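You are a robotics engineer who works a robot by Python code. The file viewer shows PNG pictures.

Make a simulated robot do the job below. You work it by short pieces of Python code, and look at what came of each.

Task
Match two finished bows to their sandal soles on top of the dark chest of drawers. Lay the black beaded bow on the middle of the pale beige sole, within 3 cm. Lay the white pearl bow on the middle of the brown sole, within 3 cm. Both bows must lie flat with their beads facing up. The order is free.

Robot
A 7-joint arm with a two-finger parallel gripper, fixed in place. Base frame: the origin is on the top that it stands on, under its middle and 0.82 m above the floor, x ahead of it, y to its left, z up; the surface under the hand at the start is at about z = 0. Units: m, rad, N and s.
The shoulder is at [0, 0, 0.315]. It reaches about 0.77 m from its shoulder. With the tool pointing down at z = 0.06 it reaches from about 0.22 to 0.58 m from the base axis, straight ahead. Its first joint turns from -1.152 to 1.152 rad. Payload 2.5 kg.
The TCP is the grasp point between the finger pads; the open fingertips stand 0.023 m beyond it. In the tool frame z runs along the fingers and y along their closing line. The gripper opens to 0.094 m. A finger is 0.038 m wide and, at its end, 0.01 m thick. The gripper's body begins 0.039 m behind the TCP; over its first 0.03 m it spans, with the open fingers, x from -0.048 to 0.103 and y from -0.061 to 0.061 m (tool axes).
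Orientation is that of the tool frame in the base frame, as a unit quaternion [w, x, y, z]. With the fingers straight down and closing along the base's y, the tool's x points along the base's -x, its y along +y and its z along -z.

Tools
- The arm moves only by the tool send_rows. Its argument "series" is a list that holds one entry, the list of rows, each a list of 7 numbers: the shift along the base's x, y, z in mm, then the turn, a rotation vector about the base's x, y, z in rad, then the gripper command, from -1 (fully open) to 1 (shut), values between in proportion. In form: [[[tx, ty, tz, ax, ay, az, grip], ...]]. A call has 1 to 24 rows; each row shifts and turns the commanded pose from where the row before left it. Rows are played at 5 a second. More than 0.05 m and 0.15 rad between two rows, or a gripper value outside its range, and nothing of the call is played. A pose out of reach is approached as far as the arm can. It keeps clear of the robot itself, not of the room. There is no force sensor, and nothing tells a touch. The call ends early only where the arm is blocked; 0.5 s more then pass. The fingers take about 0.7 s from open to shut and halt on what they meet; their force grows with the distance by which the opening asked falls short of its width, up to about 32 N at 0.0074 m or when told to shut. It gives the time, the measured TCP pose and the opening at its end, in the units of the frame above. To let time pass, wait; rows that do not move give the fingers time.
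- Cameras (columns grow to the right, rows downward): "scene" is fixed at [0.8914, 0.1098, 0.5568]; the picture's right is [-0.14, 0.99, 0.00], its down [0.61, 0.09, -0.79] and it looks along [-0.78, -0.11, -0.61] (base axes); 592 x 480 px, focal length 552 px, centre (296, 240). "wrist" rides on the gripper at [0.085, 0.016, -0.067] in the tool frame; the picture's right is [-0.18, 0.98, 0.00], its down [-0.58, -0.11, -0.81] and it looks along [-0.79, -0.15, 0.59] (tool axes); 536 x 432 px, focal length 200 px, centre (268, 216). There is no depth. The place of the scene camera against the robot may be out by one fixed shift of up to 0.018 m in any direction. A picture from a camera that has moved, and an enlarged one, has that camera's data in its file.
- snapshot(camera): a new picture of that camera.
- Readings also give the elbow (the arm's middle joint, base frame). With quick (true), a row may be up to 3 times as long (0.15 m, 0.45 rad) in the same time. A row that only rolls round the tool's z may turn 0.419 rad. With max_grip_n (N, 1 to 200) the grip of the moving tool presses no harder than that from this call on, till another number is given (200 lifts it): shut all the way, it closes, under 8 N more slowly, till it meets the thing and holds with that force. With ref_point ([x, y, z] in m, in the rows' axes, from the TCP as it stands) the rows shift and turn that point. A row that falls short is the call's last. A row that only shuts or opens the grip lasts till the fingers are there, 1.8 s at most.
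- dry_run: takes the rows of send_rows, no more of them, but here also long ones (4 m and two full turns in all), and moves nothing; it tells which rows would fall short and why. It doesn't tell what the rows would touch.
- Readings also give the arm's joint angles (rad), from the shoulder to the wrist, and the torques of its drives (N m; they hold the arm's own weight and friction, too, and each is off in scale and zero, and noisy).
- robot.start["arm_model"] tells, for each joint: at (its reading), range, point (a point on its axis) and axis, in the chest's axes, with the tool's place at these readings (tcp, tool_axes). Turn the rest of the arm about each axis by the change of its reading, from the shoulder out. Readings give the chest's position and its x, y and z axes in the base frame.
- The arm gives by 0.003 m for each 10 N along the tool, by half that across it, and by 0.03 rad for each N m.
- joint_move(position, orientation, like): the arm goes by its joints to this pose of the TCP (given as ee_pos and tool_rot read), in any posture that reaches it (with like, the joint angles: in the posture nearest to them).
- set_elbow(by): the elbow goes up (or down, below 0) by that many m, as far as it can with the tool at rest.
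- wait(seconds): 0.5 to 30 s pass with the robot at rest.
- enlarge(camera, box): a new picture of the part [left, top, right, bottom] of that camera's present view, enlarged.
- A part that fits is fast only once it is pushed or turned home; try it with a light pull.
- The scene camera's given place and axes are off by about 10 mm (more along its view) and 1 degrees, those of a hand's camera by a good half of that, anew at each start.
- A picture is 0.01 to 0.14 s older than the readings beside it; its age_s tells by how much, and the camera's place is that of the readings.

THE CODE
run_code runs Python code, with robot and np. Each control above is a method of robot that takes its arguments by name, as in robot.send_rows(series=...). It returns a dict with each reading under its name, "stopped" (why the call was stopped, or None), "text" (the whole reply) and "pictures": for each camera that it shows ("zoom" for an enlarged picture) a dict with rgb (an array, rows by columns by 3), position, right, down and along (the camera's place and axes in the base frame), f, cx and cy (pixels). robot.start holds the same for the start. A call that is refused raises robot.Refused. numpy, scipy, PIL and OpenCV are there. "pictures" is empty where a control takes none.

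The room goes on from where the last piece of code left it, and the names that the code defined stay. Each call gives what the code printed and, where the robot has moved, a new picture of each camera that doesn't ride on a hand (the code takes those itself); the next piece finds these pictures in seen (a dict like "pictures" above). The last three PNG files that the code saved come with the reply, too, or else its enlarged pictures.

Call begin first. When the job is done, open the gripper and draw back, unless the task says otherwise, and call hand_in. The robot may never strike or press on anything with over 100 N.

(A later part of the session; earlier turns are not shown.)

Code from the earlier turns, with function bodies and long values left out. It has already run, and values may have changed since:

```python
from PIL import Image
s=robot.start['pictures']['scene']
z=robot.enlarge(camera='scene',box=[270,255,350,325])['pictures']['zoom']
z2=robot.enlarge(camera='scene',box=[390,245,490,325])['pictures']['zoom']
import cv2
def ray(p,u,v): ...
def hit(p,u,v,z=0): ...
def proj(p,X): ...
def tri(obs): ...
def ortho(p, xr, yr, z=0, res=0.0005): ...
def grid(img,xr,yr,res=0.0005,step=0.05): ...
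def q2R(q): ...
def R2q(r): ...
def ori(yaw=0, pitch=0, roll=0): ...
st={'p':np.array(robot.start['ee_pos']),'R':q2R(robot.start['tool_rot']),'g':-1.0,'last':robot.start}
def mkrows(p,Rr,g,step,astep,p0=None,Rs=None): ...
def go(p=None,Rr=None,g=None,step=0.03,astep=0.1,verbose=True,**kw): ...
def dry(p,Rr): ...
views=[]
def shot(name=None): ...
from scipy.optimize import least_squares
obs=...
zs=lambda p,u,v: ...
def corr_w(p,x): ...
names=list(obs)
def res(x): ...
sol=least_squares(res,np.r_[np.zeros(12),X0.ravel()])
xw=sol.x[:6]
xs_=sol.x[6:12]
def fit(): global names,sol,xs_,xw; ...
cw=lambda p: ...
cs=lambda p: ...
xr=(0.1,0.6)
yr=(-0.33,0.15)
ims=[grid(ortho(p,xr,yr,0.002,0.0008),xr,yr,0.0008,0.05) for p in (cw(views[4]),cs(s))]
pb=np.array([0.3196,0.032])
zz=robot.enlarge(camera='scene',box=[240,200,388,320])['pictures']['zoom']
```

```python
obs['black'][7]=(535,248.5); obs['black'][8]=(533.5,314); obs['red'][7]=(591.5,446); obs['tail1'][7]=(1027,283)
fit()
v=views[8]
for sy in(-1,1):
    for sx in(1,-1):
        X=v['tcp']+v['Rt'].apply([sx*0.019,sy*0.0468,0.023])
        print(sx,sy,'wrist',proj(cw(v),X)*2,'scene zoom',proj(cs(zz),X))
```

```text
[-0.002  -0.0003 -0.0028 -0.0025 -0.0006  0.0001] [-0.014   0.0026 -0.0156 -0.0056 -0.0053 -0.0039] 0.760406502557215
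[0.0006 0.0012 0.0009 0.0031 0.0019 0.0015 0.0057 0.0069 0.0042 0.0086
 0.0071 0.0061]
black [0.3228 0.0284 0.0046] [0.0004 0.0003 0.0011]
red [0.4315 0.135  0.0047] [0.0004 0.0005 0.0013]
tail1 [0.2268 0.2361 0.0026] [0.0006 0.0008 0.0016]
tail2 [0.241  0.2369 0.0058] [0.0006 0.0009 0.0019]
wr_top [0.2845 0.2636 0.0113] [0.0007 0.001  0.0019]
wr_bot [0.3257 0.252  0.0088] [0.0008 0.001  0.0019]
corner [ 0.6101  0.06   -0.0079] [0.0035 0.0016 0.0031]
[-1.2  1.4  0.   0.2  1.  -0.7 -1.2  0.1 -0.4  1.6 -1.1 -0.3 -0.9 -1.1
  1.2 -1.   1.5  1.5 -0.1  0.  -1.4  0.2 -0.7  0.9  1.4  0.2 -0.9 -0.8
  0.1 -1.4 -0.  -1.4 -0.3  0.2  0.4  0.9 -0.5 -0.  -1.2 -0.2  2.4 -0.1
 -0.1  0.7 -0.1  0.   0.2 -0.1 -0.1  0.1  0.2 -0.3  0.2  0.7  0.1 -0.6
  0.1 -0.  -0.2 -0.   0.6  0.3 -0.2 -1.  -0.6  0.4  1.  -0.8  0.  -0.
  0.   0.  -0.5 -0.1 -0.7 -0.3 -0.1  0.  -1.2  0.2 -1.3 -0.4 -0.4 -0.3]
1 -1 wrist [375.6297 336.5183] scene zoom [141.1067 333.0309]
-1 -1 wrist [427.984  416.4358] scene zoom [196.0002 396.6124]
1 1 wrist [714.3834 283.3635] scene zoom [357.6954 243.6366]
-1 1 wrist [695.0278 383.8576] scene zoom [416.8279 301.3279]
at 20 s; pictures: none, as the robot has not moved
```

```python
from scipy import ndimage as ndi
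def ncc_height(pa,pb_,xr,yr,zsr,res=0.001):
    out=[]
    for zt in zsr:
        a=ortho(pa,xr,yr,zt,res).astype(float).mean(2); b=ortho(pb_,xr,yr,zt,res).astype(float).mean(2)
        f=lambda a:ndi.gaussian_filter(a,1.2)-ndi.gaussian_filter(a,6)
        a=f(a)[6:-6,6:-6];b=f(b)[6:-6,6:-6]
        out.append((a*b).sum()/np.sqrt((a*a).sum()*(b*b).sum()))
    i=int(np.argmax(out)); return round(zsr[i],4),round(out[i],2)
zsr=np.arange(-0.02,0.02,0.0005)
for i,j in[(5,6),(1,3),(1,5),(3,6),(1,6),(8,6),(7,6),(2,6)]:
    print(i,j,ncc_height(cw(views[i]),cw(views[j]),(0.23,0.31),(0.07,0.15),zsr), ncc_height(cw(views[i]),cw(views[j]),(0.2,0.28),(-0.03,0.06),zsr))
print('dust',ncc_height(cw(views[4]),cw(views[6]),(0.135,0.18),(-0.16,-0.09),zsr,0.0005))
def mask_sole(img,kind):
    h=cv2.cvtColor(img,cv2.COLOR_RGB2HSV).astype(int)
    if kind=='brown': m=(h[...,0]>5)&(h[...,0]<18)&(h[...,1]>70)&(h[...,2]>130)
    else: m=(h[...,0]>18)&(h[...,0]<36)&(h[...,1]>25)&(h[...,2]>170)
    return m
def sole(p,kind,zt,res=0.0005):
    xr,yr,c=((0.3,0.58),(-0.13,0.14),(0.44,0.01)) if kind=='brown' else((0.13,0.39),(-0.32,-0.07),(0.27,-0.18))
    im=ortho(p,xr,yr,zt,res); m=mask_sole(im,kind); l,n=ndi.label(ndi.binary_opening(m,iterations=3))
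    k=np.argmax(np.bincount(l.ravel())[1:])+1; m=ndi.binary_fill_holes(l==k)
    rr,cc=np.nonzero(m); P=np.c_[xr[1]-rr*res,yr[1]-cc*res]
    cen=P.mean(0); ev,V=np.linalg.eigh(np.cov(P.T)); a=V[:,1]*np.sign(V[0,1]); b=np.array([-a[1],a[0]])
    ua=(P-cen)@a; ub=(P-cen)@b
    mid=cen+a*(ua.max()+ua.min())/2+b*(ub.max()+ub.min())/2
    return dict(cen=cen,mid=mid,ang=np.degrees(np.arctan2(a[1],a[0])).round(1),L=np.ptp(ua).round(4),W=np.ptp(ub).round(4))
for zt in(-0.004,0,0.004,0.008):
    print(zt)
    print(' br w0',sole(cw(views[0]),'brown',zt));print(' br w5',sole(cw(views[5]),'brown',zt));print(' br s ',sole(cs(s),'brown',zt))
    print(' be w4',sole(cw(views[4]),'beige',zt));print(' be s ',sole(cs(s),'beige',zt))
```

```text
5 6 (np.float64(-0.002), np.float64(0.2)) (np.float64(0.0005), np.float64(0.17))
1 3 (np.float64(0.0), np.float64(0.9)) (np.float64(0.0005), np.float64(0.87))
1 5 (np.float64(-0.0025), np.float64(0.08)) (np.float64(0.0005), np.float64(0.18))
3 6 (np.float64(-0.002), np.float64(0.88)) (np.float64(-0.002), np.float64(0.49))
1 6 (np.float64(-0.007), np.float64(0.94)) (np.float64(-0.0065), np.float64(0.44))
8 6 (np.float64(-0.004), np.float64(0.48)) (np.float64(0.0195), np.float64(0.1))
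7 6 (np.float64(-0.0035), np.float64(0.76)) (np.float64(0.011), np.float64(0.04))
2 6 (np.float64(-0.0015), np.float64(0.92)) (np.float64(0.0195), np.float64(0.11))
dust (np.float64(-0.0005), np.float64(0.62))
-0.004
 br w0 {'cen': array([ 0.4475, -0.0006]), 'mid': array([ 0.4429, -0.0057]), 'ang': np.float64(46.3), 'L': np.float64(0.2508), 'W': np.float64(0.0927)}
 br w5 {'cen': array([0.4378, 0.0028]), 'mid': array([0.4427, 0.003 ]), 'ang': np.float64(50.1), 'L': np.float64(0.2486), 'W': np.float64(0.0808)}
 br s  {'cen': array([0.4333, 0.0034]), 'mid': array([ 0.4283, -0.0015]), 'ang': np.float64(44.0), 'L': np.float64(0.2494), 'W': np.float64(0.0905)}
 be w4 {'cen': array([ 0.267 , -0.1879]), 'mid': array([ 0.2624, -0.1929]), 'ang': np.float64(45.4), 'L': np.float64(0.2503), 'W': np.float64(0.0917)}
 be s  {'cen': array([ 0.2552, -0.1921]), 'mid': array([ 0.2498, -0.197 ]), 'ang': np.float64(44.0), 'L': np.float64(0.2508), 'W': np.float64(0.0904)}
0
 br w0 {'cen': array([0.4456, 0.0017]), 'mid': array([ 0.4411, -0.0032]), 'ang': np.float64(46.3), 'L': np.float64(0.2476), 'W': np.float64(0.0916)}
 br w5 {'cen': array([0.4358, 0.0024]), 'mid': array([0.4406, 0.0025]), 'ang': np.float64(50.1), 'L': np.float64(0.2447), 'W': np.float64(0.0797)}
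 br s  {'cen': array([0.4366, 0.004 ]), 'mid': array([ 0.4314, -0.0008]), 'ang': np.float64(44.0), 'L': np.float64(0.2476), 'W': np.float64(0.0899)}
 be w4 {'cen': array([ 0.2663, -0.1869]), 'mid': array([ 0.2617, -0.1917]), 'ang': np.float64(45.5), 'L': np.float64(0.2468), 'W': np.float64(0.0903)}
 be s  {'cen': array([ 0.2598, -0.19  ]), 'mid': array([ 0.2544, -0.1949]), 'ang': np.float64(44.0), 'L': np.float64(0.249), 'W': np.float64(0.0897)}
0.004
 br w0 {'cen': array([0.4439, 0.004 ]), 'mid': array([ 0.4393, -0.0009]), 'ang': np.float64(46.3), 'L': np.float64(0.2447), 'W': np.float64(0.0902)}
 br w5 {'cen': array([0.4337, 0.002 ]), 'mid': array([0.4384, 0.0022]), 'ang': np.float64(50.1), 'L': np.float64(0.2405), 'W': np.float64(0.078)}
 br s  {'cen': array([0.44  , 0.0047]), 'mid': array([ 0.435 , -0.0001]), 'ang': np.float64(44.0), 'L': np.float64(0.2459), 'W': np.float64(0.0893)}
 be w4 {'cen': array([ 0.2657, -0.1857]), 'mid': array([ 0.261 , -0.1906]), 'ang': np.float64(45.4), 'L': np.float64(0.2433), 'W': np.float64(0.0892)}
 be s  {'cen': array([ 0.2644, -0.188 ]), 'mid': array([ 0.2592, -0.1929]), 'ang': np.float64(44.0), 'L': np.float64(0.2472), 'W': np.float64(0.0893)}
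0.008
 br w0 {'cen': array([0.442 , 0.0063]), 'mid': array([0.4375, 0.0015]), 'ang': np.float64(46.3), 'L': np.float64(0.2412), 'W': np.float64(0.0891)}
 br w5 {'cen': array([0.4317, 0.0016]), 'mid': array([0.4363, 0.0019]), 'ang': np.float64(50.1), 'L': np.float64(0.2364), 'W': np.float64(0.0768)}
 br s  {'cen': array([0.4433, 0.0054]), 'mid': array([0.4382, 0.0006]), 'ang': np.float64(44.0), 'L': np.float64(0.2444), 'W': np.float64(0.0886)}
 be w4 {'cen': array([ 0.265 , -0.1846]), 'mid': array([ 0.2606, -0.1894]), 'ang': np.float64(45.4), 'L': np.float64(0.2401), 'W': np.float64(0.0877)}
 be s  {'cen': array([ 0.269 , -0.1859]), 'mid': array([ 0.2638, -0.1908]), 'ang': np.float64(44.0), 'L': np.float64(0.2455), 'W': np.float64(0.0886)}
at 20 s; pictures: none, as the robot has not moved
```

```python
gv=lambda gap:1-2*gap/0.0936
def footprint(img,xr,yr,res,p,Rr,gap,col=(255,0,0)):
    img=img.copy()
    for sy in(-1,1):
        pts=[p+Rr.apply([a,sy*b,0.023]) for a,b in[(0.019,gap/2),(-0.019,gap/2),(-0.019,gap/2+0.01),(0.019,gap/2+0.01)]]
        cv2.polylines(img,[np.array([[(yr[1]-q[1])/res,(xr[1]-q[0])/res] for q in pts]).round().astype(np.int32)],True,col,1)
    return img
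go(g=gv(0.070))
r=go([0.3198,0.0328,0.040],step=0.01); v=shot('a.png')
xr=(0.26,0.40);yr=(-0.05,0.10)
ims=[footprint(grid(ortho(p,xr,yr,0.002,0.0003),xr,yr,0.0003,0.02),xr,yr,0.0003,v['tcp'],v['Rt'],r['finger_gap']) for p in (cw(views[5]),cw(v))]
Image.fromarray(np.hstack(ims)).save('b.png')
```

```text
pos [0.3199 0.0303 0.0526] err mm [ 0.3 -1.7 -2.4] rot err [0.001 0.003 0.002] gap 0.0701 tq [0.37, -7.91, 0.88, -1.49, 0.03, 0.03, -0.04]
pos [0.3198 0.0298 0.0383] err mm [ 0.  -3.  -1.7] rot err [ 0.001  0.003 -0.   ] gap 0.0701 tq [-0.15, -8.53, 0.73, -1.67, 0.02, -0.03, -0.02]
at 22 s; pictures: scene, a.png, b.png
```

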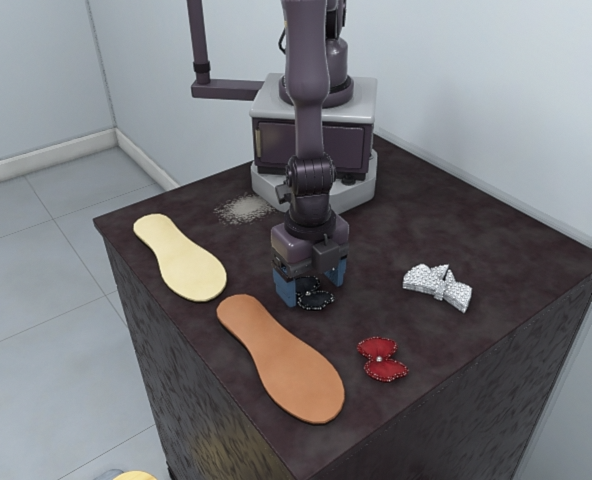

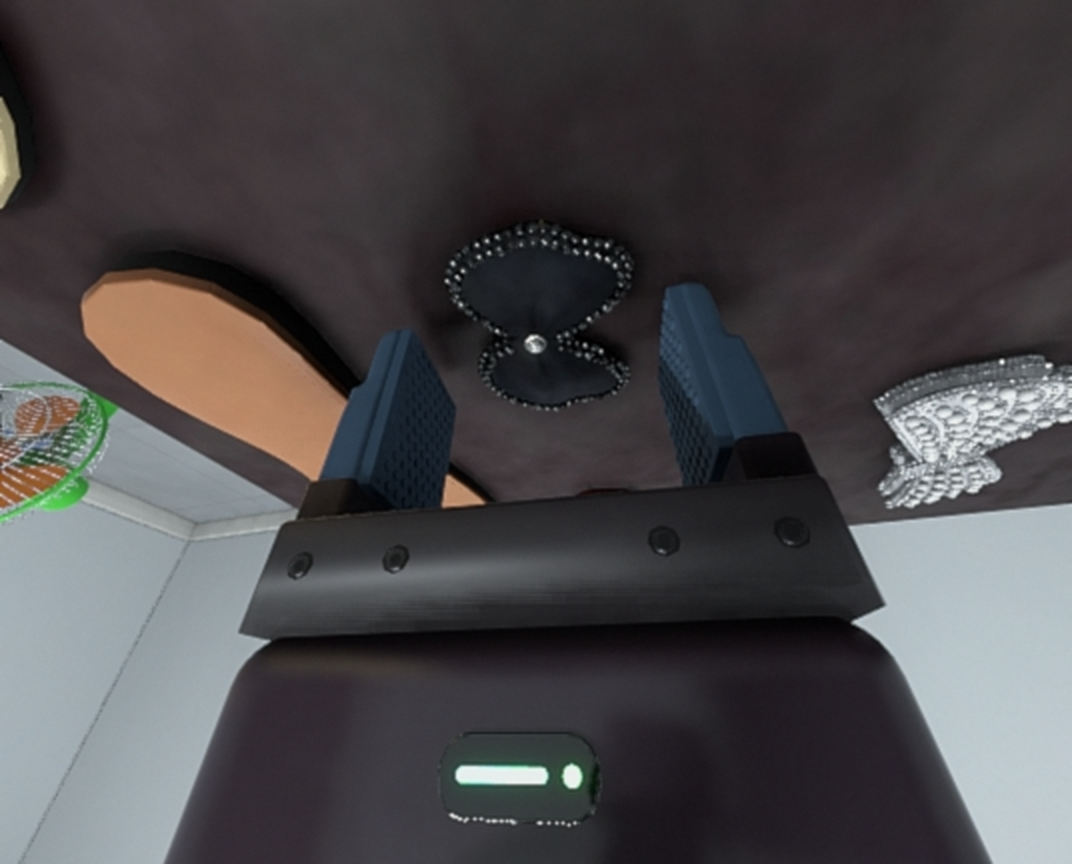

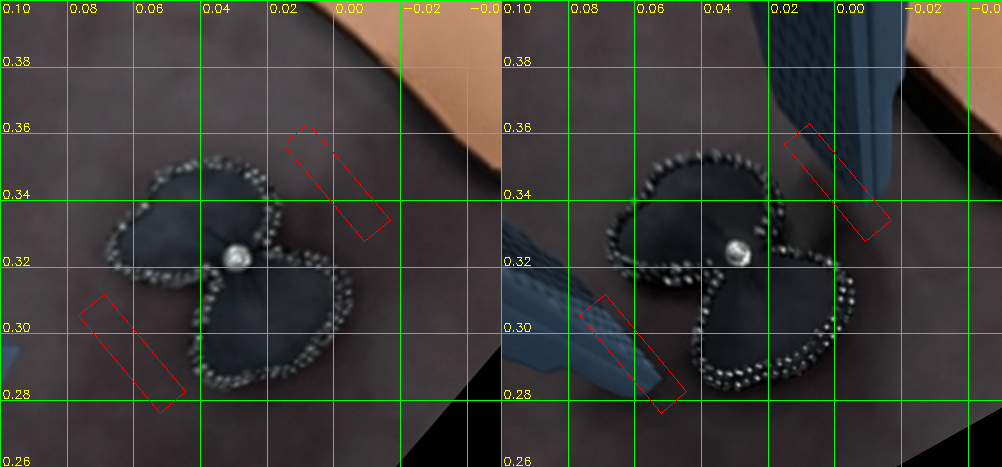

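```python
go([0.3198,0.035,0.030],step=0.005)
for zc in [0.028,0.027,0.026,0.025,0.024,0.023]:
    r=go([0.3198,0.035,zc])
    if r['joint torques'][1]>-6.8: break
shot('a.png')
zz=robot.enlarge(camera='scene',box=[260,240,360,320])['pictures']['zoom']; Image.fromarray(zz['rgb']).save('b.png')
```

```text
pos [0.3216 0.0333 0.0288] err mm [ 1.8 -1.7 -1.2] rot err [ 0.002  0.001 -0.   ] gap 0.0701 tq [0.61, -8.17, 0.54, -1.59, -0.05, 0.0, -0.06]
pos [0.3193 0.0325 0.0274] err mm [-0.5 -2.5 -0.6] rot err [0.003 0.003 0.002] gap 0.0701 tq [0.04, -8.74, 0.74, -1.24, 0.05, -0.09, -0.02]
pos [0.3204 0.033  0.0256] err mm [ 0.6 -2.  -1.4] rot err [ 0.004  0.001 -0.   ] gap 0.0701 tq [0.04, -8.01, 0.56, -1.75, 0.01, -0.06, -0.02]
pos [0.32   0.0326 0.0249] err mm [ 0.2 -2.4 -1.1] rot err [ 0.004  0.001 -0.   ] gap 0.0701 tq [0.01, -9.06, 0.6, -1.31, 0.05, 0.04, -0.01]
pos [0.3207 0.034  0.0245] err mm [ 0.9 -1.  -0.5] rot err [ 0.004  0.001 -0.   ] gap 0.0701 tq [-0.04, -8.04, 0.61, -1.67, 0.04, -0.03, 0.02]
pos [0.3207 0.033  0.0222] err mm [ 0.9 -2.  -1.8] rot err [ 0.004  0.001 -0.   ] gap 0.07 tq [-0.09, -8.8, 0.45, -1.06, 0.03, -0.05, 0.0]
pos [0.3208 0.033  0.0222] err mm [ 1.  -2.  -0.8] rot err [ 0.002  0.001 -0.   ] gap 0.0697 tq [-0.16, -7.55, 0.65, -1.26, 0.04, -0.19, -0.02]
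at 25 s; pictures: scene, a.png, b.png
```

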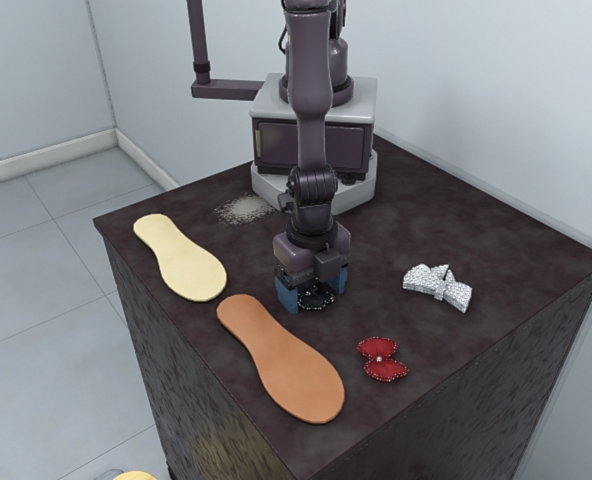

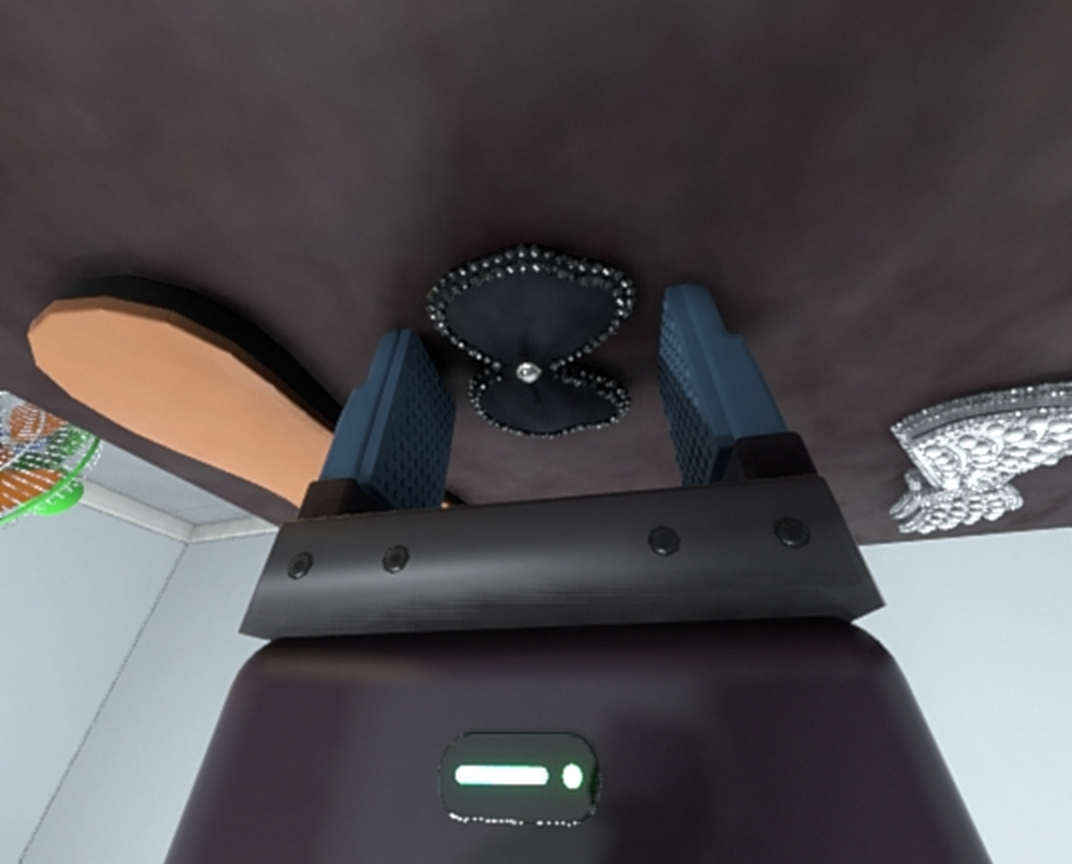

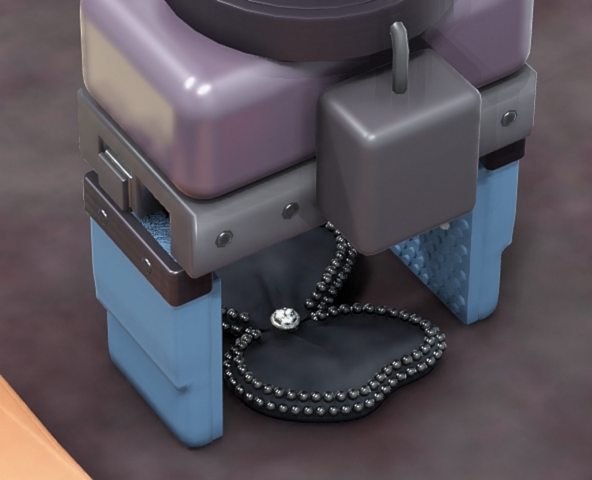

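```python
r=go([0.3198,0.035,0.0245])
r=go(g=1.0,max_grip_n=12)
r=robot.wait(seconds=0.6); st['last']=r; print(r['text'])
shot('a.png')
zz=robot.enlarge(camera='scene',box=[260,240,360,320])['pictures']['zoom']; Image.fromarray(zz['rgb']).save('b.png')
```

```text
pos [0.3207 0.033  0.0222] err mm [ 0.9 -2.  -2.3] rot err [ 0.  0. -0.] gap 0.07 tq [0.51, -8.82, 0.91, -1.39, 0.05, 0.11, -0.08]
pos [0.3199 0.0325 0.0241] err mm [ 0.1 -2.5 -0.4] rot err [ 0.001  0.003 -0.   ] gap 0.0474 tq [0.25, -8.39, 0.77, -1.43, 0.01, 0.03, -0.04]
time_s: 28.4
ee_pos: [0.3199, 0.0325, 0.0241]
tool_rot: [-0.001, -0.342, 0.94, 0.001]
finger_gap: 0.0435
joint angles: [-0.047, 0.874, 0.059, 2.108, -0.271, 0.168, -0.346]
joint torques: [0.37, -8.48, 0.83, -1.31, 0.05, 0.01, -0.01]
elbow: [0.25, 0.0124, 0.4868]
chest position: [0.0002, -0.0005, 0.3157]
chest axes: [[1.0, 0.0, 0.0], [0.0, 1.0, 0.0], [0.0, 0.0, 1.0]]
at 28 s; pictures: scene, a.png, b.png
```

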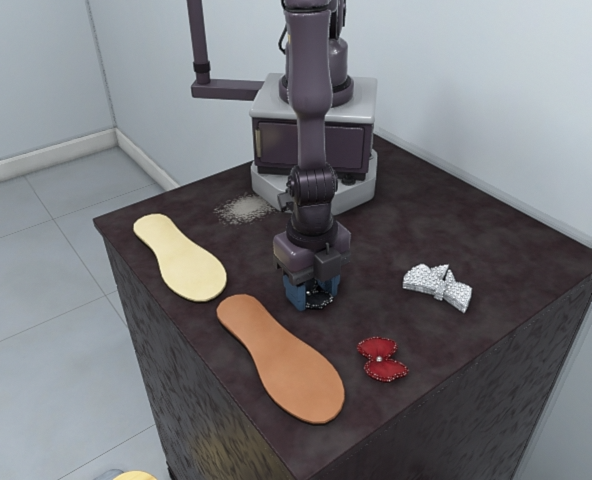

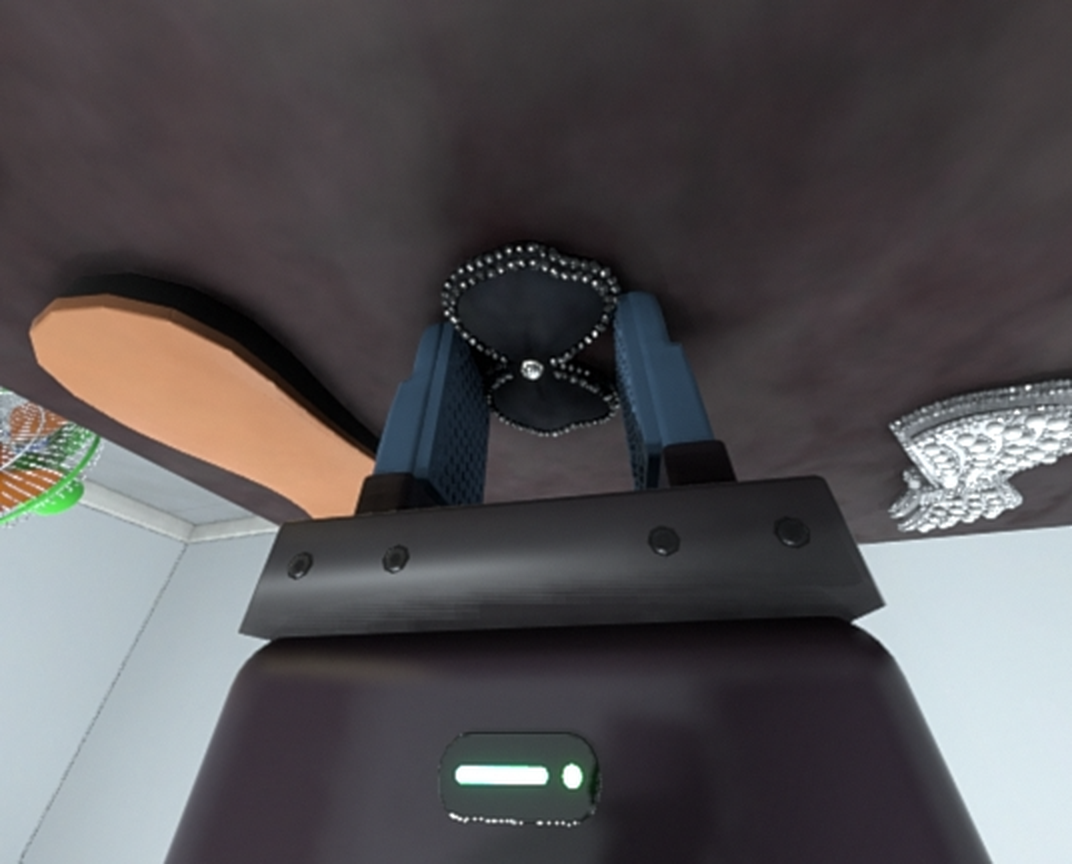

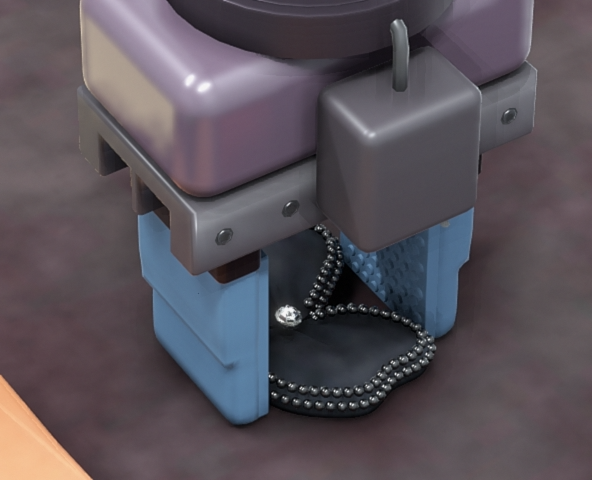

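```python
r=go([0.3198,0.035,0.035],step=0.004)
r=go([0.3198,0.035,0.06],step=0.01)
shot('a.png')
zz=robot.enlarge(camera='scene',box=[260,220,360,300])['pictures']['zoom']; Image.fromarray(zz['rgb']).save('b.png')
```

```text
pos [0.3193 0.0331 0.0349] err mm [-0.5 -1.9 -0.1] rot err [ 0.  0. -0.] gap 0.0388 tq [0.45, -8.69, 0.85, -1.18, 0.01, 0.09, -0.08]
pos [0.3192 0.0332 0.0587] err mm [-0.6 -1.8 -1.3] rot err [ 0.001 -0.002  0.002] gap 0.0356 tq [-0.43, -8.55, 0.88, -1.42, 0.1, 0.11, 0.03]
at 31 s; pictures: scene, a.png, b.png
```

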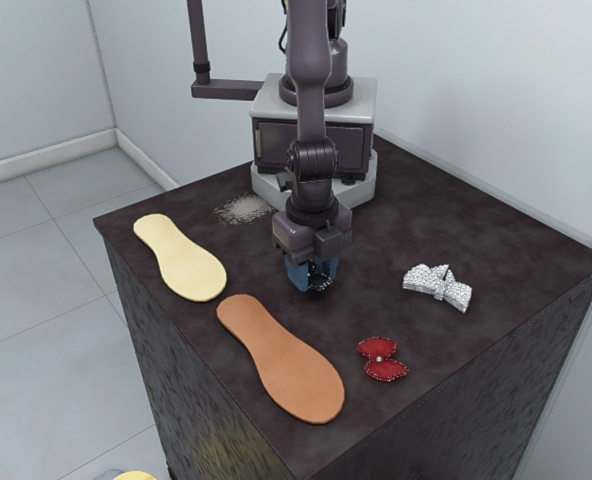

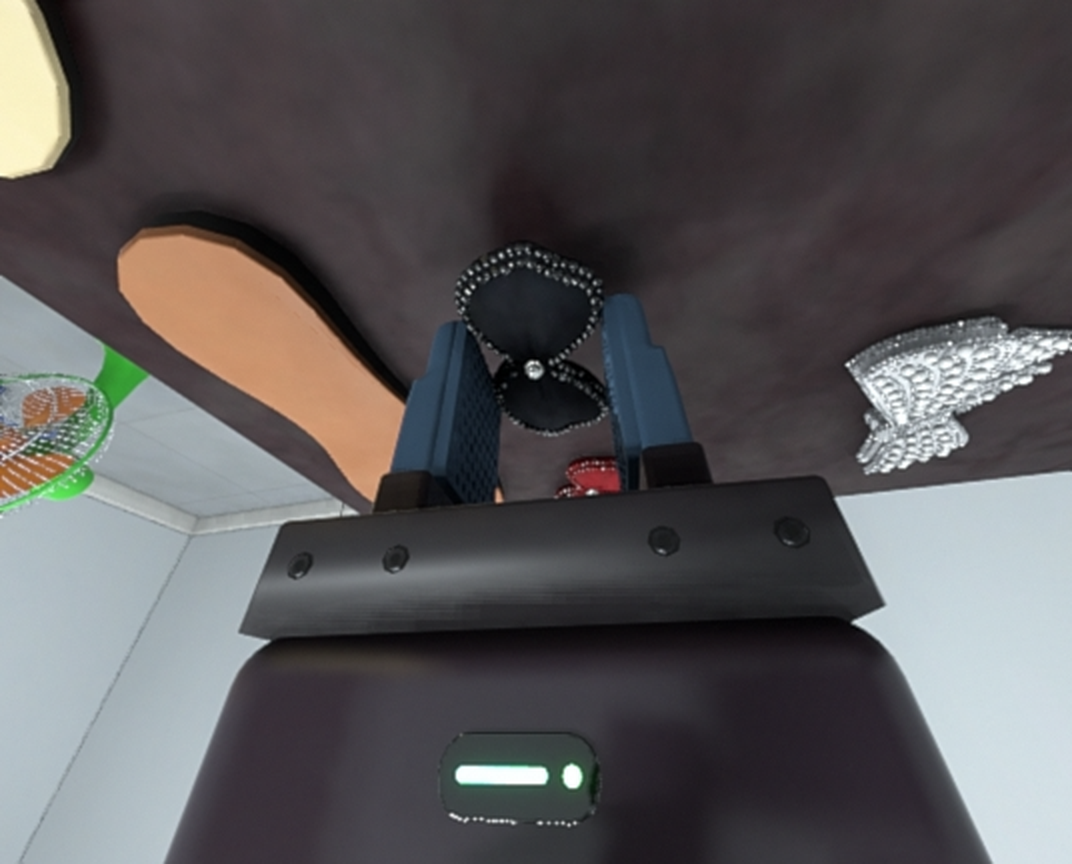

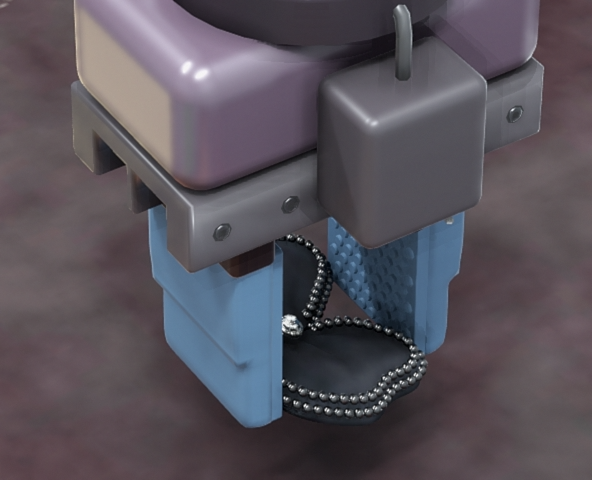

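```python
r=go([0.3198,0.035,0.033],step=0.01)
gap=r['finger_gap']
r=go(g=gv(min(0.030,gap-0.004)),max_grip_n=6)
for i in range(3):
    r=robot.wait(seconds=0.6); st['last']=r; print(r['finger_gap'])
shot('a.png')
zz=robot.enlarge(camera='scene',box=[260,235,360,315])['pictures']['zoom']; Image.fromarray(zz['rgb']).save('b.png')
print(dry([0.263,-0.188,0.04],ori(45)))
```

```text
pos [0.3198 0.0328 0.0317] err mm [ 0.  -2.2 -1.3] rot err [0.002 0.005 0.006] gap 0.022 tq [0.86, -7.76, 0.07, -1.81, -0.08, -0.09, -0.07]
pos [0.3206 0.0337 0.0317] err mm [ 0.8 -1.3 -1.3] rot err [-0.002  0.006  0.006] gap 0.0187 tq [0.61, -7.81, -0.08, -1.78, -0.06, -0.16, 0.0]
0.0186
0.0185
0.0185
every row is in reach
at 35 s; pictures: scene, a.png, b.png
```

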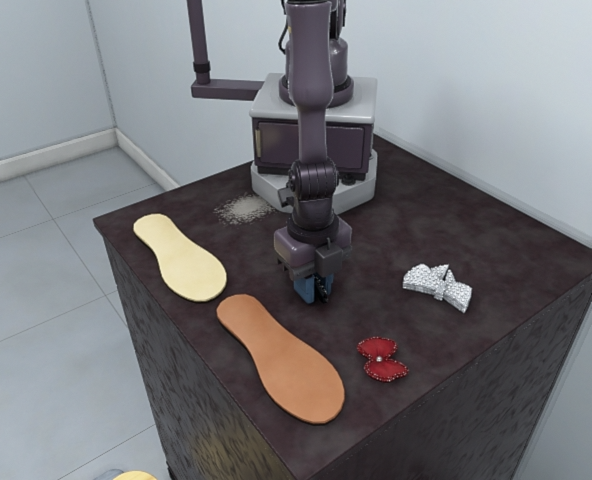

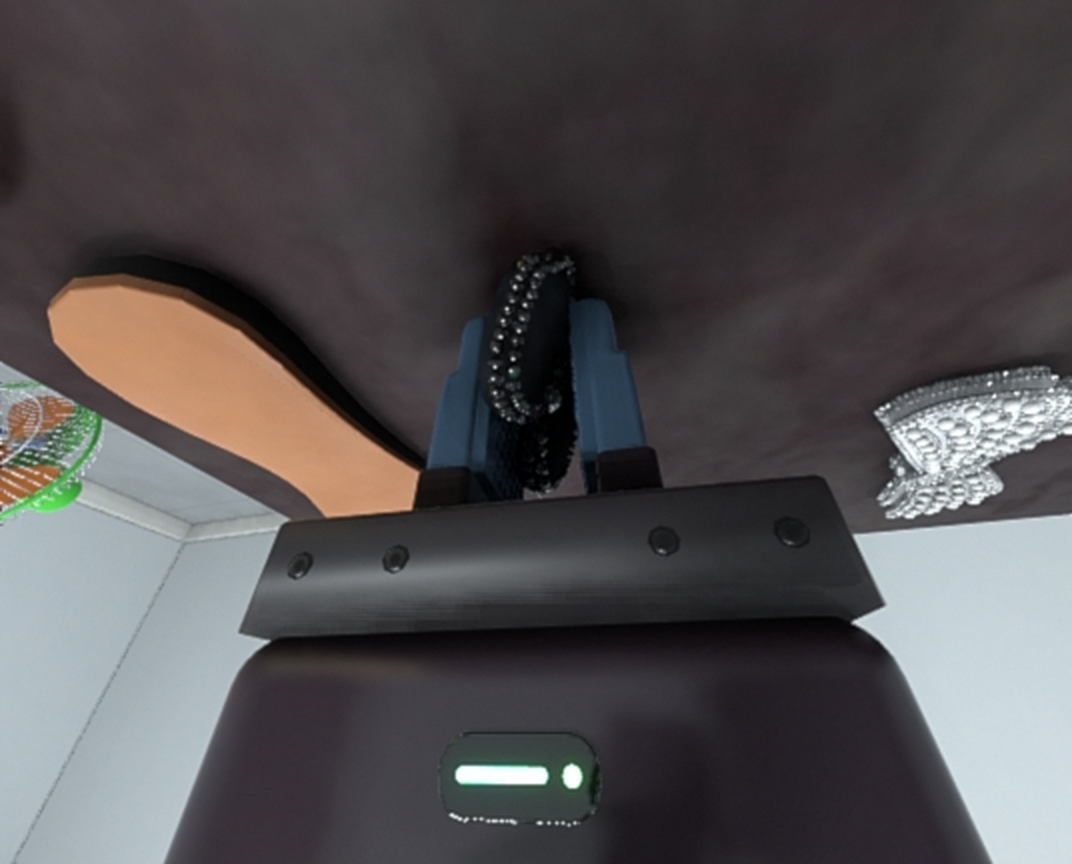

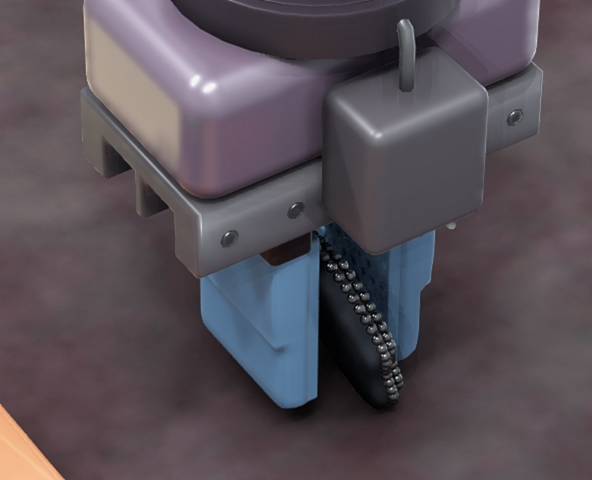

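```python
zw=robot.enlarge(camera='wrist',box=[200,110,349,260])['pictures']['zoom']
gam=lambda a,g=0.55:(255*(a/255.)**g).astype(np.uint8)
Image.fromarray(gam(zw['rgb'])).save('a.png')
zz=robot.enlarge(camera='scene',box=[285,260,347,310])['pictures']['zoom']; Image.fromarray(gam(zz['rgb'],0.7)).save('b.png')
Image.fromarray(np.hstack([cv2.resize(gam(v['rgb'][110:260,200:349]),None,fx=2.4,fy=2.4,interpolation=cv2.INTER_CUBIC) for v in views[-4:]])).save('c.png')
```

```text
at 35 s; pictures: a.png, b.png, c.png
```

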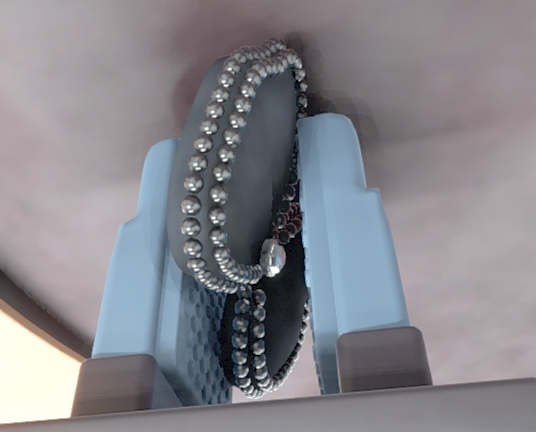

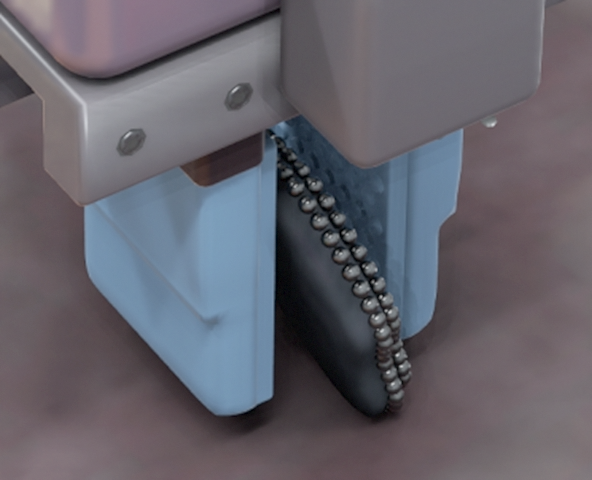

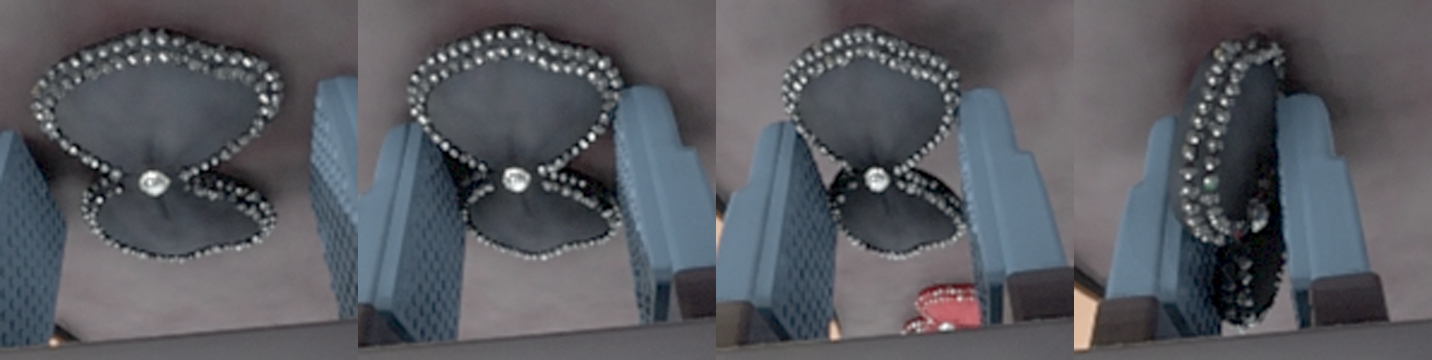

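```python
def tool_hit(p,v,u,vv,axis,val):
    o=v['Rt'].inv().apply(p['position']-v['tcp']); d=v['Rt'].inv().apply(ray(p,u,vv))
    return o+d*(val-o[axis])/d[axis]
v=views[-1]
print('stud',tool_hit(cw(zw),v,273,258,0,0.0),'near lobe bottom',tool_hit(cw(zw),v,285,40,0,0.027))
print('stud before',tool_hit(cw(views[-4]),views[-4],528/2,372/2,0,0.0))
r=go([0.3198,0.035,0.045],step=0.003)
v=shot()
zw=robot.enlarge(camera='wrist',box=[200,110,349,260])['pictures']['zoom']
Image.fromarray(gam(zw['rgb'])).save('a.png')
zz=robot.enlarge(camera='scene',box=[280,245,360,310])['pictures']['zoom']; Image.fromarray(gam(zz['rgb'],0.7)).save('b.png')
```

```text
stud [0.     0.003  0.0091] near lobe bottom [0.027  0.0103 0.0421]
stud before [ 0.     -0.0044  0.0201]
pos [0.3217 0.0326 0.0439] err mm [ 1.9 -2.4 -1.1] rot err [-0.003  0.001  0.004] gap 0.0178 tq [0.27, -8.2, 0.86, -1.51, 0.06, 0.09, -0.02]
at 36 s; pictures: scene, a.png, b.png
```

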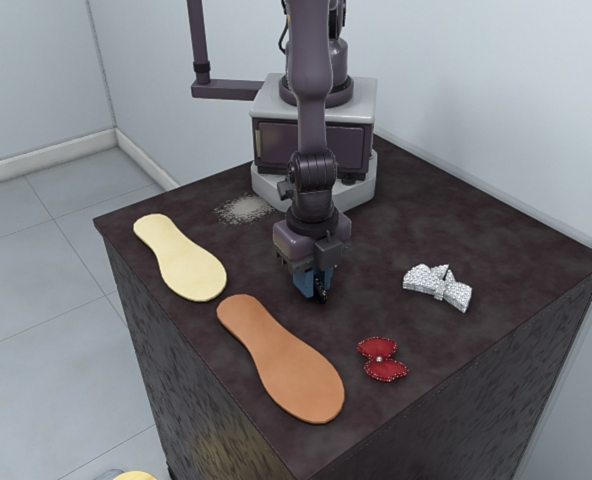

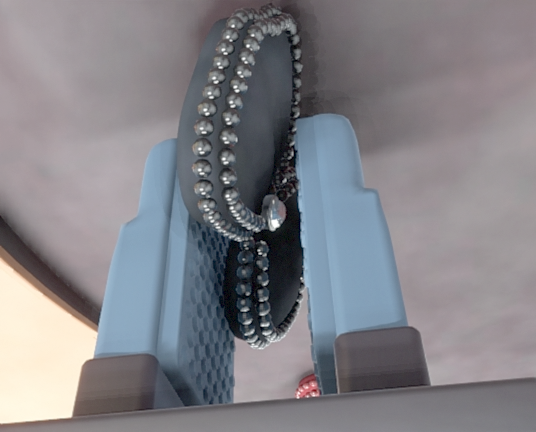

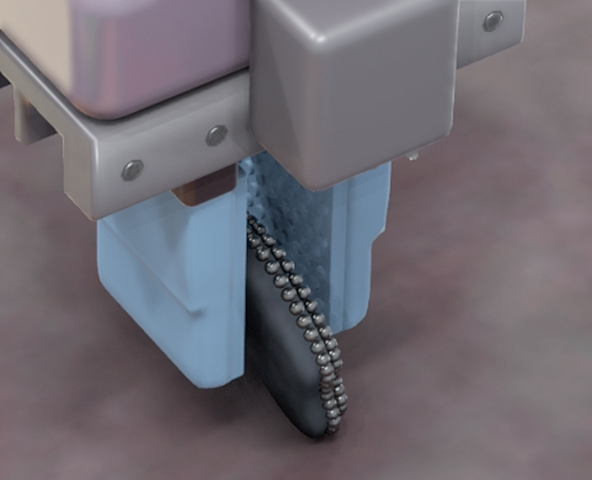

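```python
r=go([0.3198,0.035,0.036],step=0.003)
r=go(g=gv(0.007),max_grip_n=5)
for i in range(3):
    r=robot.wait(seconds=0.6); st['last']=r; print(r['finger_gap'])
v=shot()
zw1=robot.enlarge(camera='wrist',box=[200,100,349,250])['pictures']['zoom']
r=go([0.3198,0.035,0.05],step=0.003)
v=shot()
zw=robot.enlarge(camera='wrist',box=[200,100,349,250])['pictures']['zoom']
Image.fromarray(gam(np.hstack([zw1['rgb'],zw['rgb']]))).save('a.png')
zz=robot.enlarge(camera='scene',box=[280,245,360,310])['pictures']['zoom']; Image.fromarray(gam(zz['rgb'],0.7)).save('b.png')
```

```text
pos [0.3204 0.0332 0.034 ] err mm [ 0.6 -1.8 -2. ] rot err [-0.001  0.004  0.004] gap 0.0178 tq [-0.24, -8.22, 0.49, -1.67, 0.02, -0.03, 0.0]
pos [0.3205 0.0333 0.034 ] err mm [ 0.7 -1.7 -2. ] rot err [-0.003  0.003  0.004] gap 0.0086 tq [0.31, -8.17, 0.6, -1.66, 0.04, -0.02, -0.05]
0.0076
0.0076
0.0076
pos [0.3198 0.0336 0.0495] err mm [ 0.  -1.4 -0.5] rot err [-0.001  0.004  0.004] gap 0.0076 tq [0.51, -8.74, 0.99, -1.19, -0.03, 0.11, -0.06]
at 41 s; pictures: scene, a.png, b.png
```

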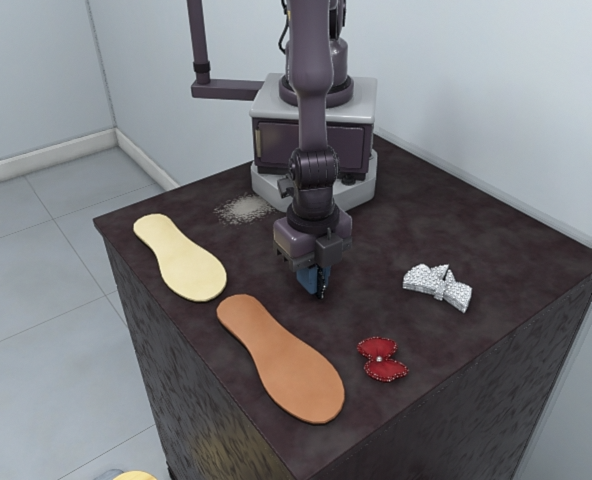

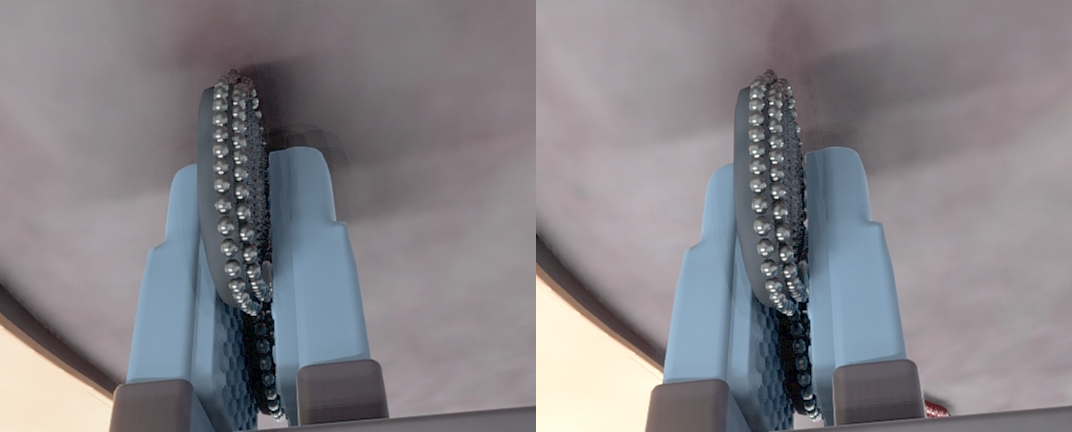

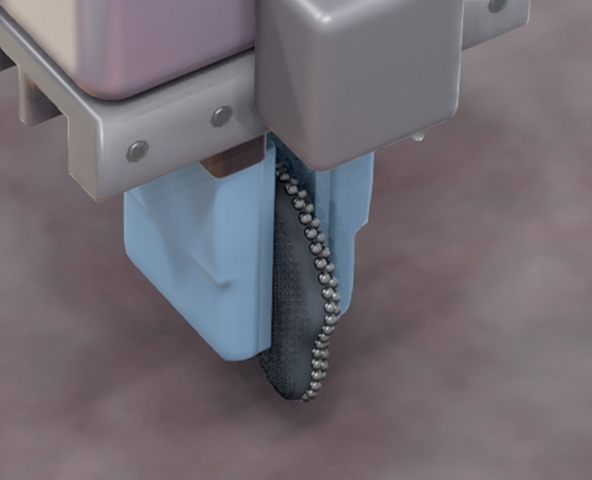

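```python
be=np.array([0.263,-0.188]); ax=np.array([0.7071,0.7071])
print(dry([0.26,-0.19,0.04],ori(-45,0,30)))
r=go([0.3198,0.035,0.09],step=0.01)
r=go([*be,0.09],ori(-45),step=0.015,astep=0.08)
v=shot('a.png')
```

```text
every row is in reach
pos [0.319  0.0339 0.088 ] err mm [-0.8 -1.1 -2. ] rot err [-0.001  0.004  0.004] gap 0.0076 tq [0.67, -7.55, 1.08, -2.21, 0.07, 0.06, -0.08]
pos [ 0.263  -0.1912  0.0874] err mm [ 0.  -3.2 -2.6] rot err [ 0.004 -0.002  0.006] gap 0.0076 tq [-0.01, -7.77, 0.26, -2.04, -0.02, -0.05, -0.03]
at 46 s; pictures: scene, a.png
```

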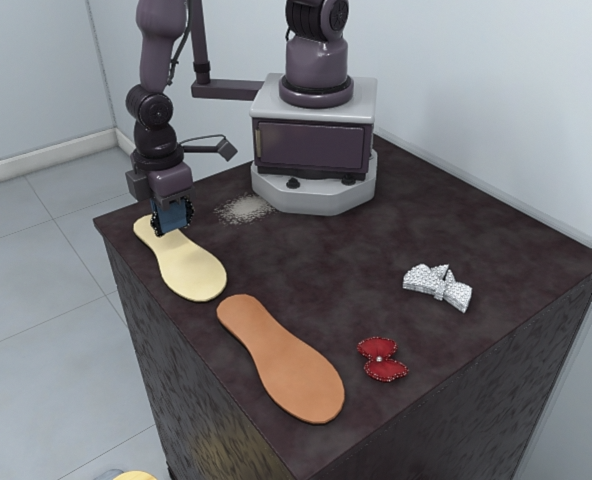

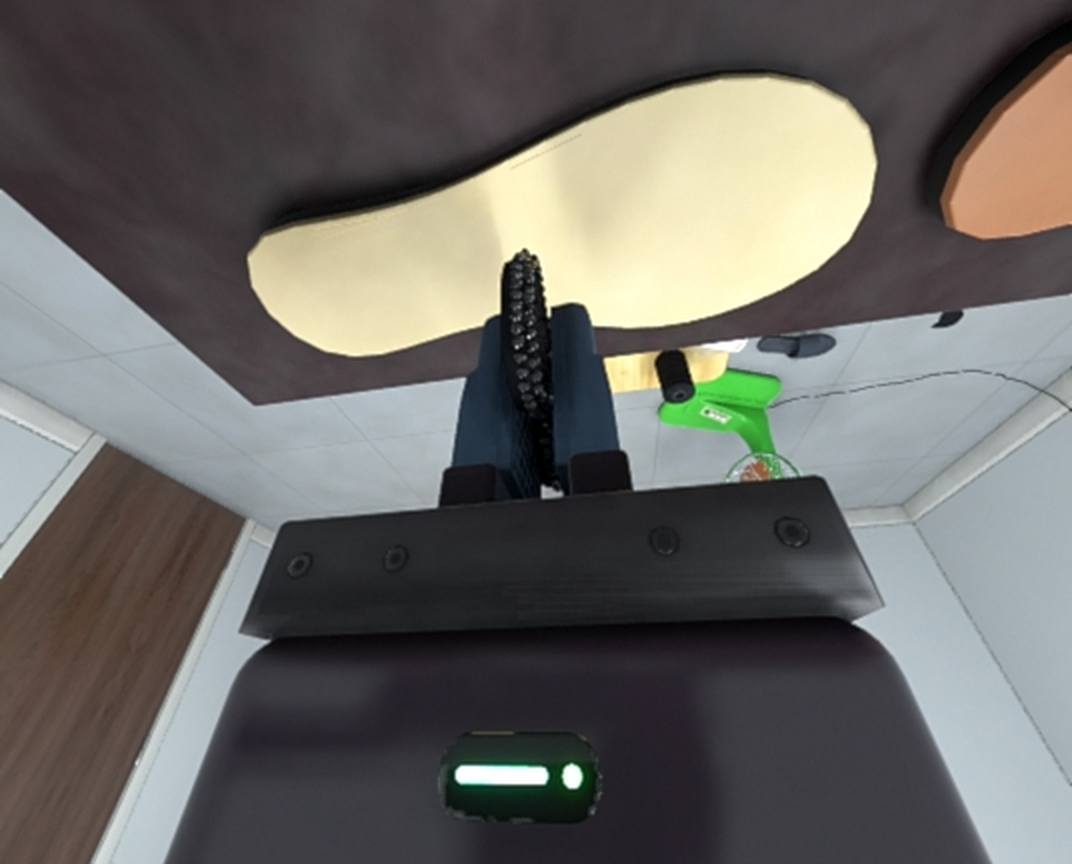

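```python
iA=len(views)-1
r=go([be[0]+0.045,be[1]-0.045,0.09],step=0.015); vB=shot('a.png'); iB=len(views)-1
r=go([be[0]-0.01,be[1]+0.01,0.09],ori(-45,0,30),step=0.015,astep=0.07); vC=shot('b.png'); iC=len(views)-1
lat=np.array([0.7071,-0.7071])
def edge(p,kind,cen,sa,zt,side):
    t=np.arange(0,0.07,0.0002)*side
    P=np.c_[cen+sa*ax+np.outer(t,lat),np.full(len(t),zt)]
    uv=np.array([proj(p,q) for q in P])-0.5
    if uv.min()<0 or uv[:,0].max()>p['rgb'].shape[1]-1: pass
    val=ndi.map_coordinates(p['rgb'][...,0].astype(float),[uv[:,1],uv[:,0]],order=1,cval=np.nan)
    k=np.argmax(~(val>150)); 
    return t[k] if np.isfinite(val[k]) and k>0 else np.nan
for sa in(-0.09,-0.06,-0.03,0,0.03,0.06,0.09):
    print(sa)
    for zt in(0.0,0.005,0.01,0.015):
        print('  ',zt,np.round([edge(cw(views[i]),'beige',be,sa,zt,-1)*1000 for i in(4,iA,iB,iC)],1),np.round([edge(cw(views[i]),'beige',be,sa,zt,1)*1000 for i in(4,iA,iB,iC)],1))
```

```text
pos [ 0.3082 -0.2343  0.0881] err mm [ 0.2 -1.3 -1.9] rot err [0.004 0.    0.006] gap 0.0076 tq [-0.28, -8.65, 0.33, -2.84, 0.08, -0.05, 0.02]
pos [ 0.2524 -0.1792  0.0884] err mm [-0.6 -1.2 -1.6] rot err [ 0.002 -0.004  0.003] gap 0.0076 tq [-0.22, -7.93, 1.45, -1.39, 0.05, 0.52, 0.04]
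-0.09
   0.0 [-28.4 -25.2   nan -23.2] [37.2 42.4 36.  45.4]
   0.005 [-29.2 -27.2   nan -25.4] [34.6 38.6 34.4 40.6]
   0.01 [-30.  -28.8   nan -27.8] [32.4 34.2 32.  35.6]
   0.015 [-30.8 -30.6   nan -30. ] [30.  30.  30.  30.6]
-0.06
   0.0 [-27.6 -25.    nan -22.8] [33.4 37.8 32.2 40.8]
   0.005 [-28.8 -26.8   nan -25.4] [31.6 34.4 30.8 36.6]
   0.01 [-29.8 -28.8   nan -27.8] [29.8 30.6 29.4 32.2]
   0.015 [-30.8 -30.6   nan -30.2] [27.8 27.2 28.  27.8]
-0.03
   0.0 [-30.  -27.8   nan -25.2] [30.8 30.2 30.  37. ]
   0.005 [-30.8 -29.2   nan -27.6] [28.8 27.  28.2 32.4]
   0.01 [-31.6 -30.8   nan -30. ] [26.8 24.6 26.4 28. ]
   0.015 [-32.6 -32.6   nan -32.4] [24.6 22.6 24.6 23.6]
0
   0.0 [-35.8 -34.2   nan -32. ] [35.8 29.6 35.  38. ]
   0.005 [-36.6 -35.8   nan -34.4] [33.6 26.  33.  33.4]
   0.01 [-37.4 -37.4   nan -36.8] [31.2 22.6 31.2 28.6]
   0.015 [-38.2 -38.8   nan -39.2] [28.8 20.4 29.2 23.8]
0.03
   0.0 [-42.  -40.2   nan   nan] [44.8 47.8 43.8  nan]
   0.005 [-42.8 -41.8   nan   nan] [42.4 43.6 41.8  nan]
   0.01 [-43.6 -43.2   nan   nan] [40.2 39.4 39.8  nan]
   0.015 [-44.4 -44.8   nan   nan] [37.8 35.4 37.8  nan]
0.06
   0.0 [-43.6 -42.    nan -40.2] [47.2 50.6  nan 28.6]
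   0.005 [-44.4 -43.2   nan -42.2] [44.8 46.2  nan 26. ]
   0.01 [-45.2 -44.4   nan -44. ] [42.6 42.   nan 24. ]
   0.015 [-45.8 -45.8   nan -45.4] [40.2 37.2  nan 24.4]
0.09
   0.0 [-36.  -35.4   nan -34.6] [41.  44.8  nan 47.8]
   0.005 [-36.4 -35.8   nan -35. ] [38.2 39.6  nan 42.2]
   0.01 [-37.  -36.    nan -35.2] [35.4 34.4  nan 35.8]
   0.015 [-37.  -36.2   nan -35.4] [32.6 29.2  nan 29.4]
at 50 s; pictures: scene, a.png, b.png
```

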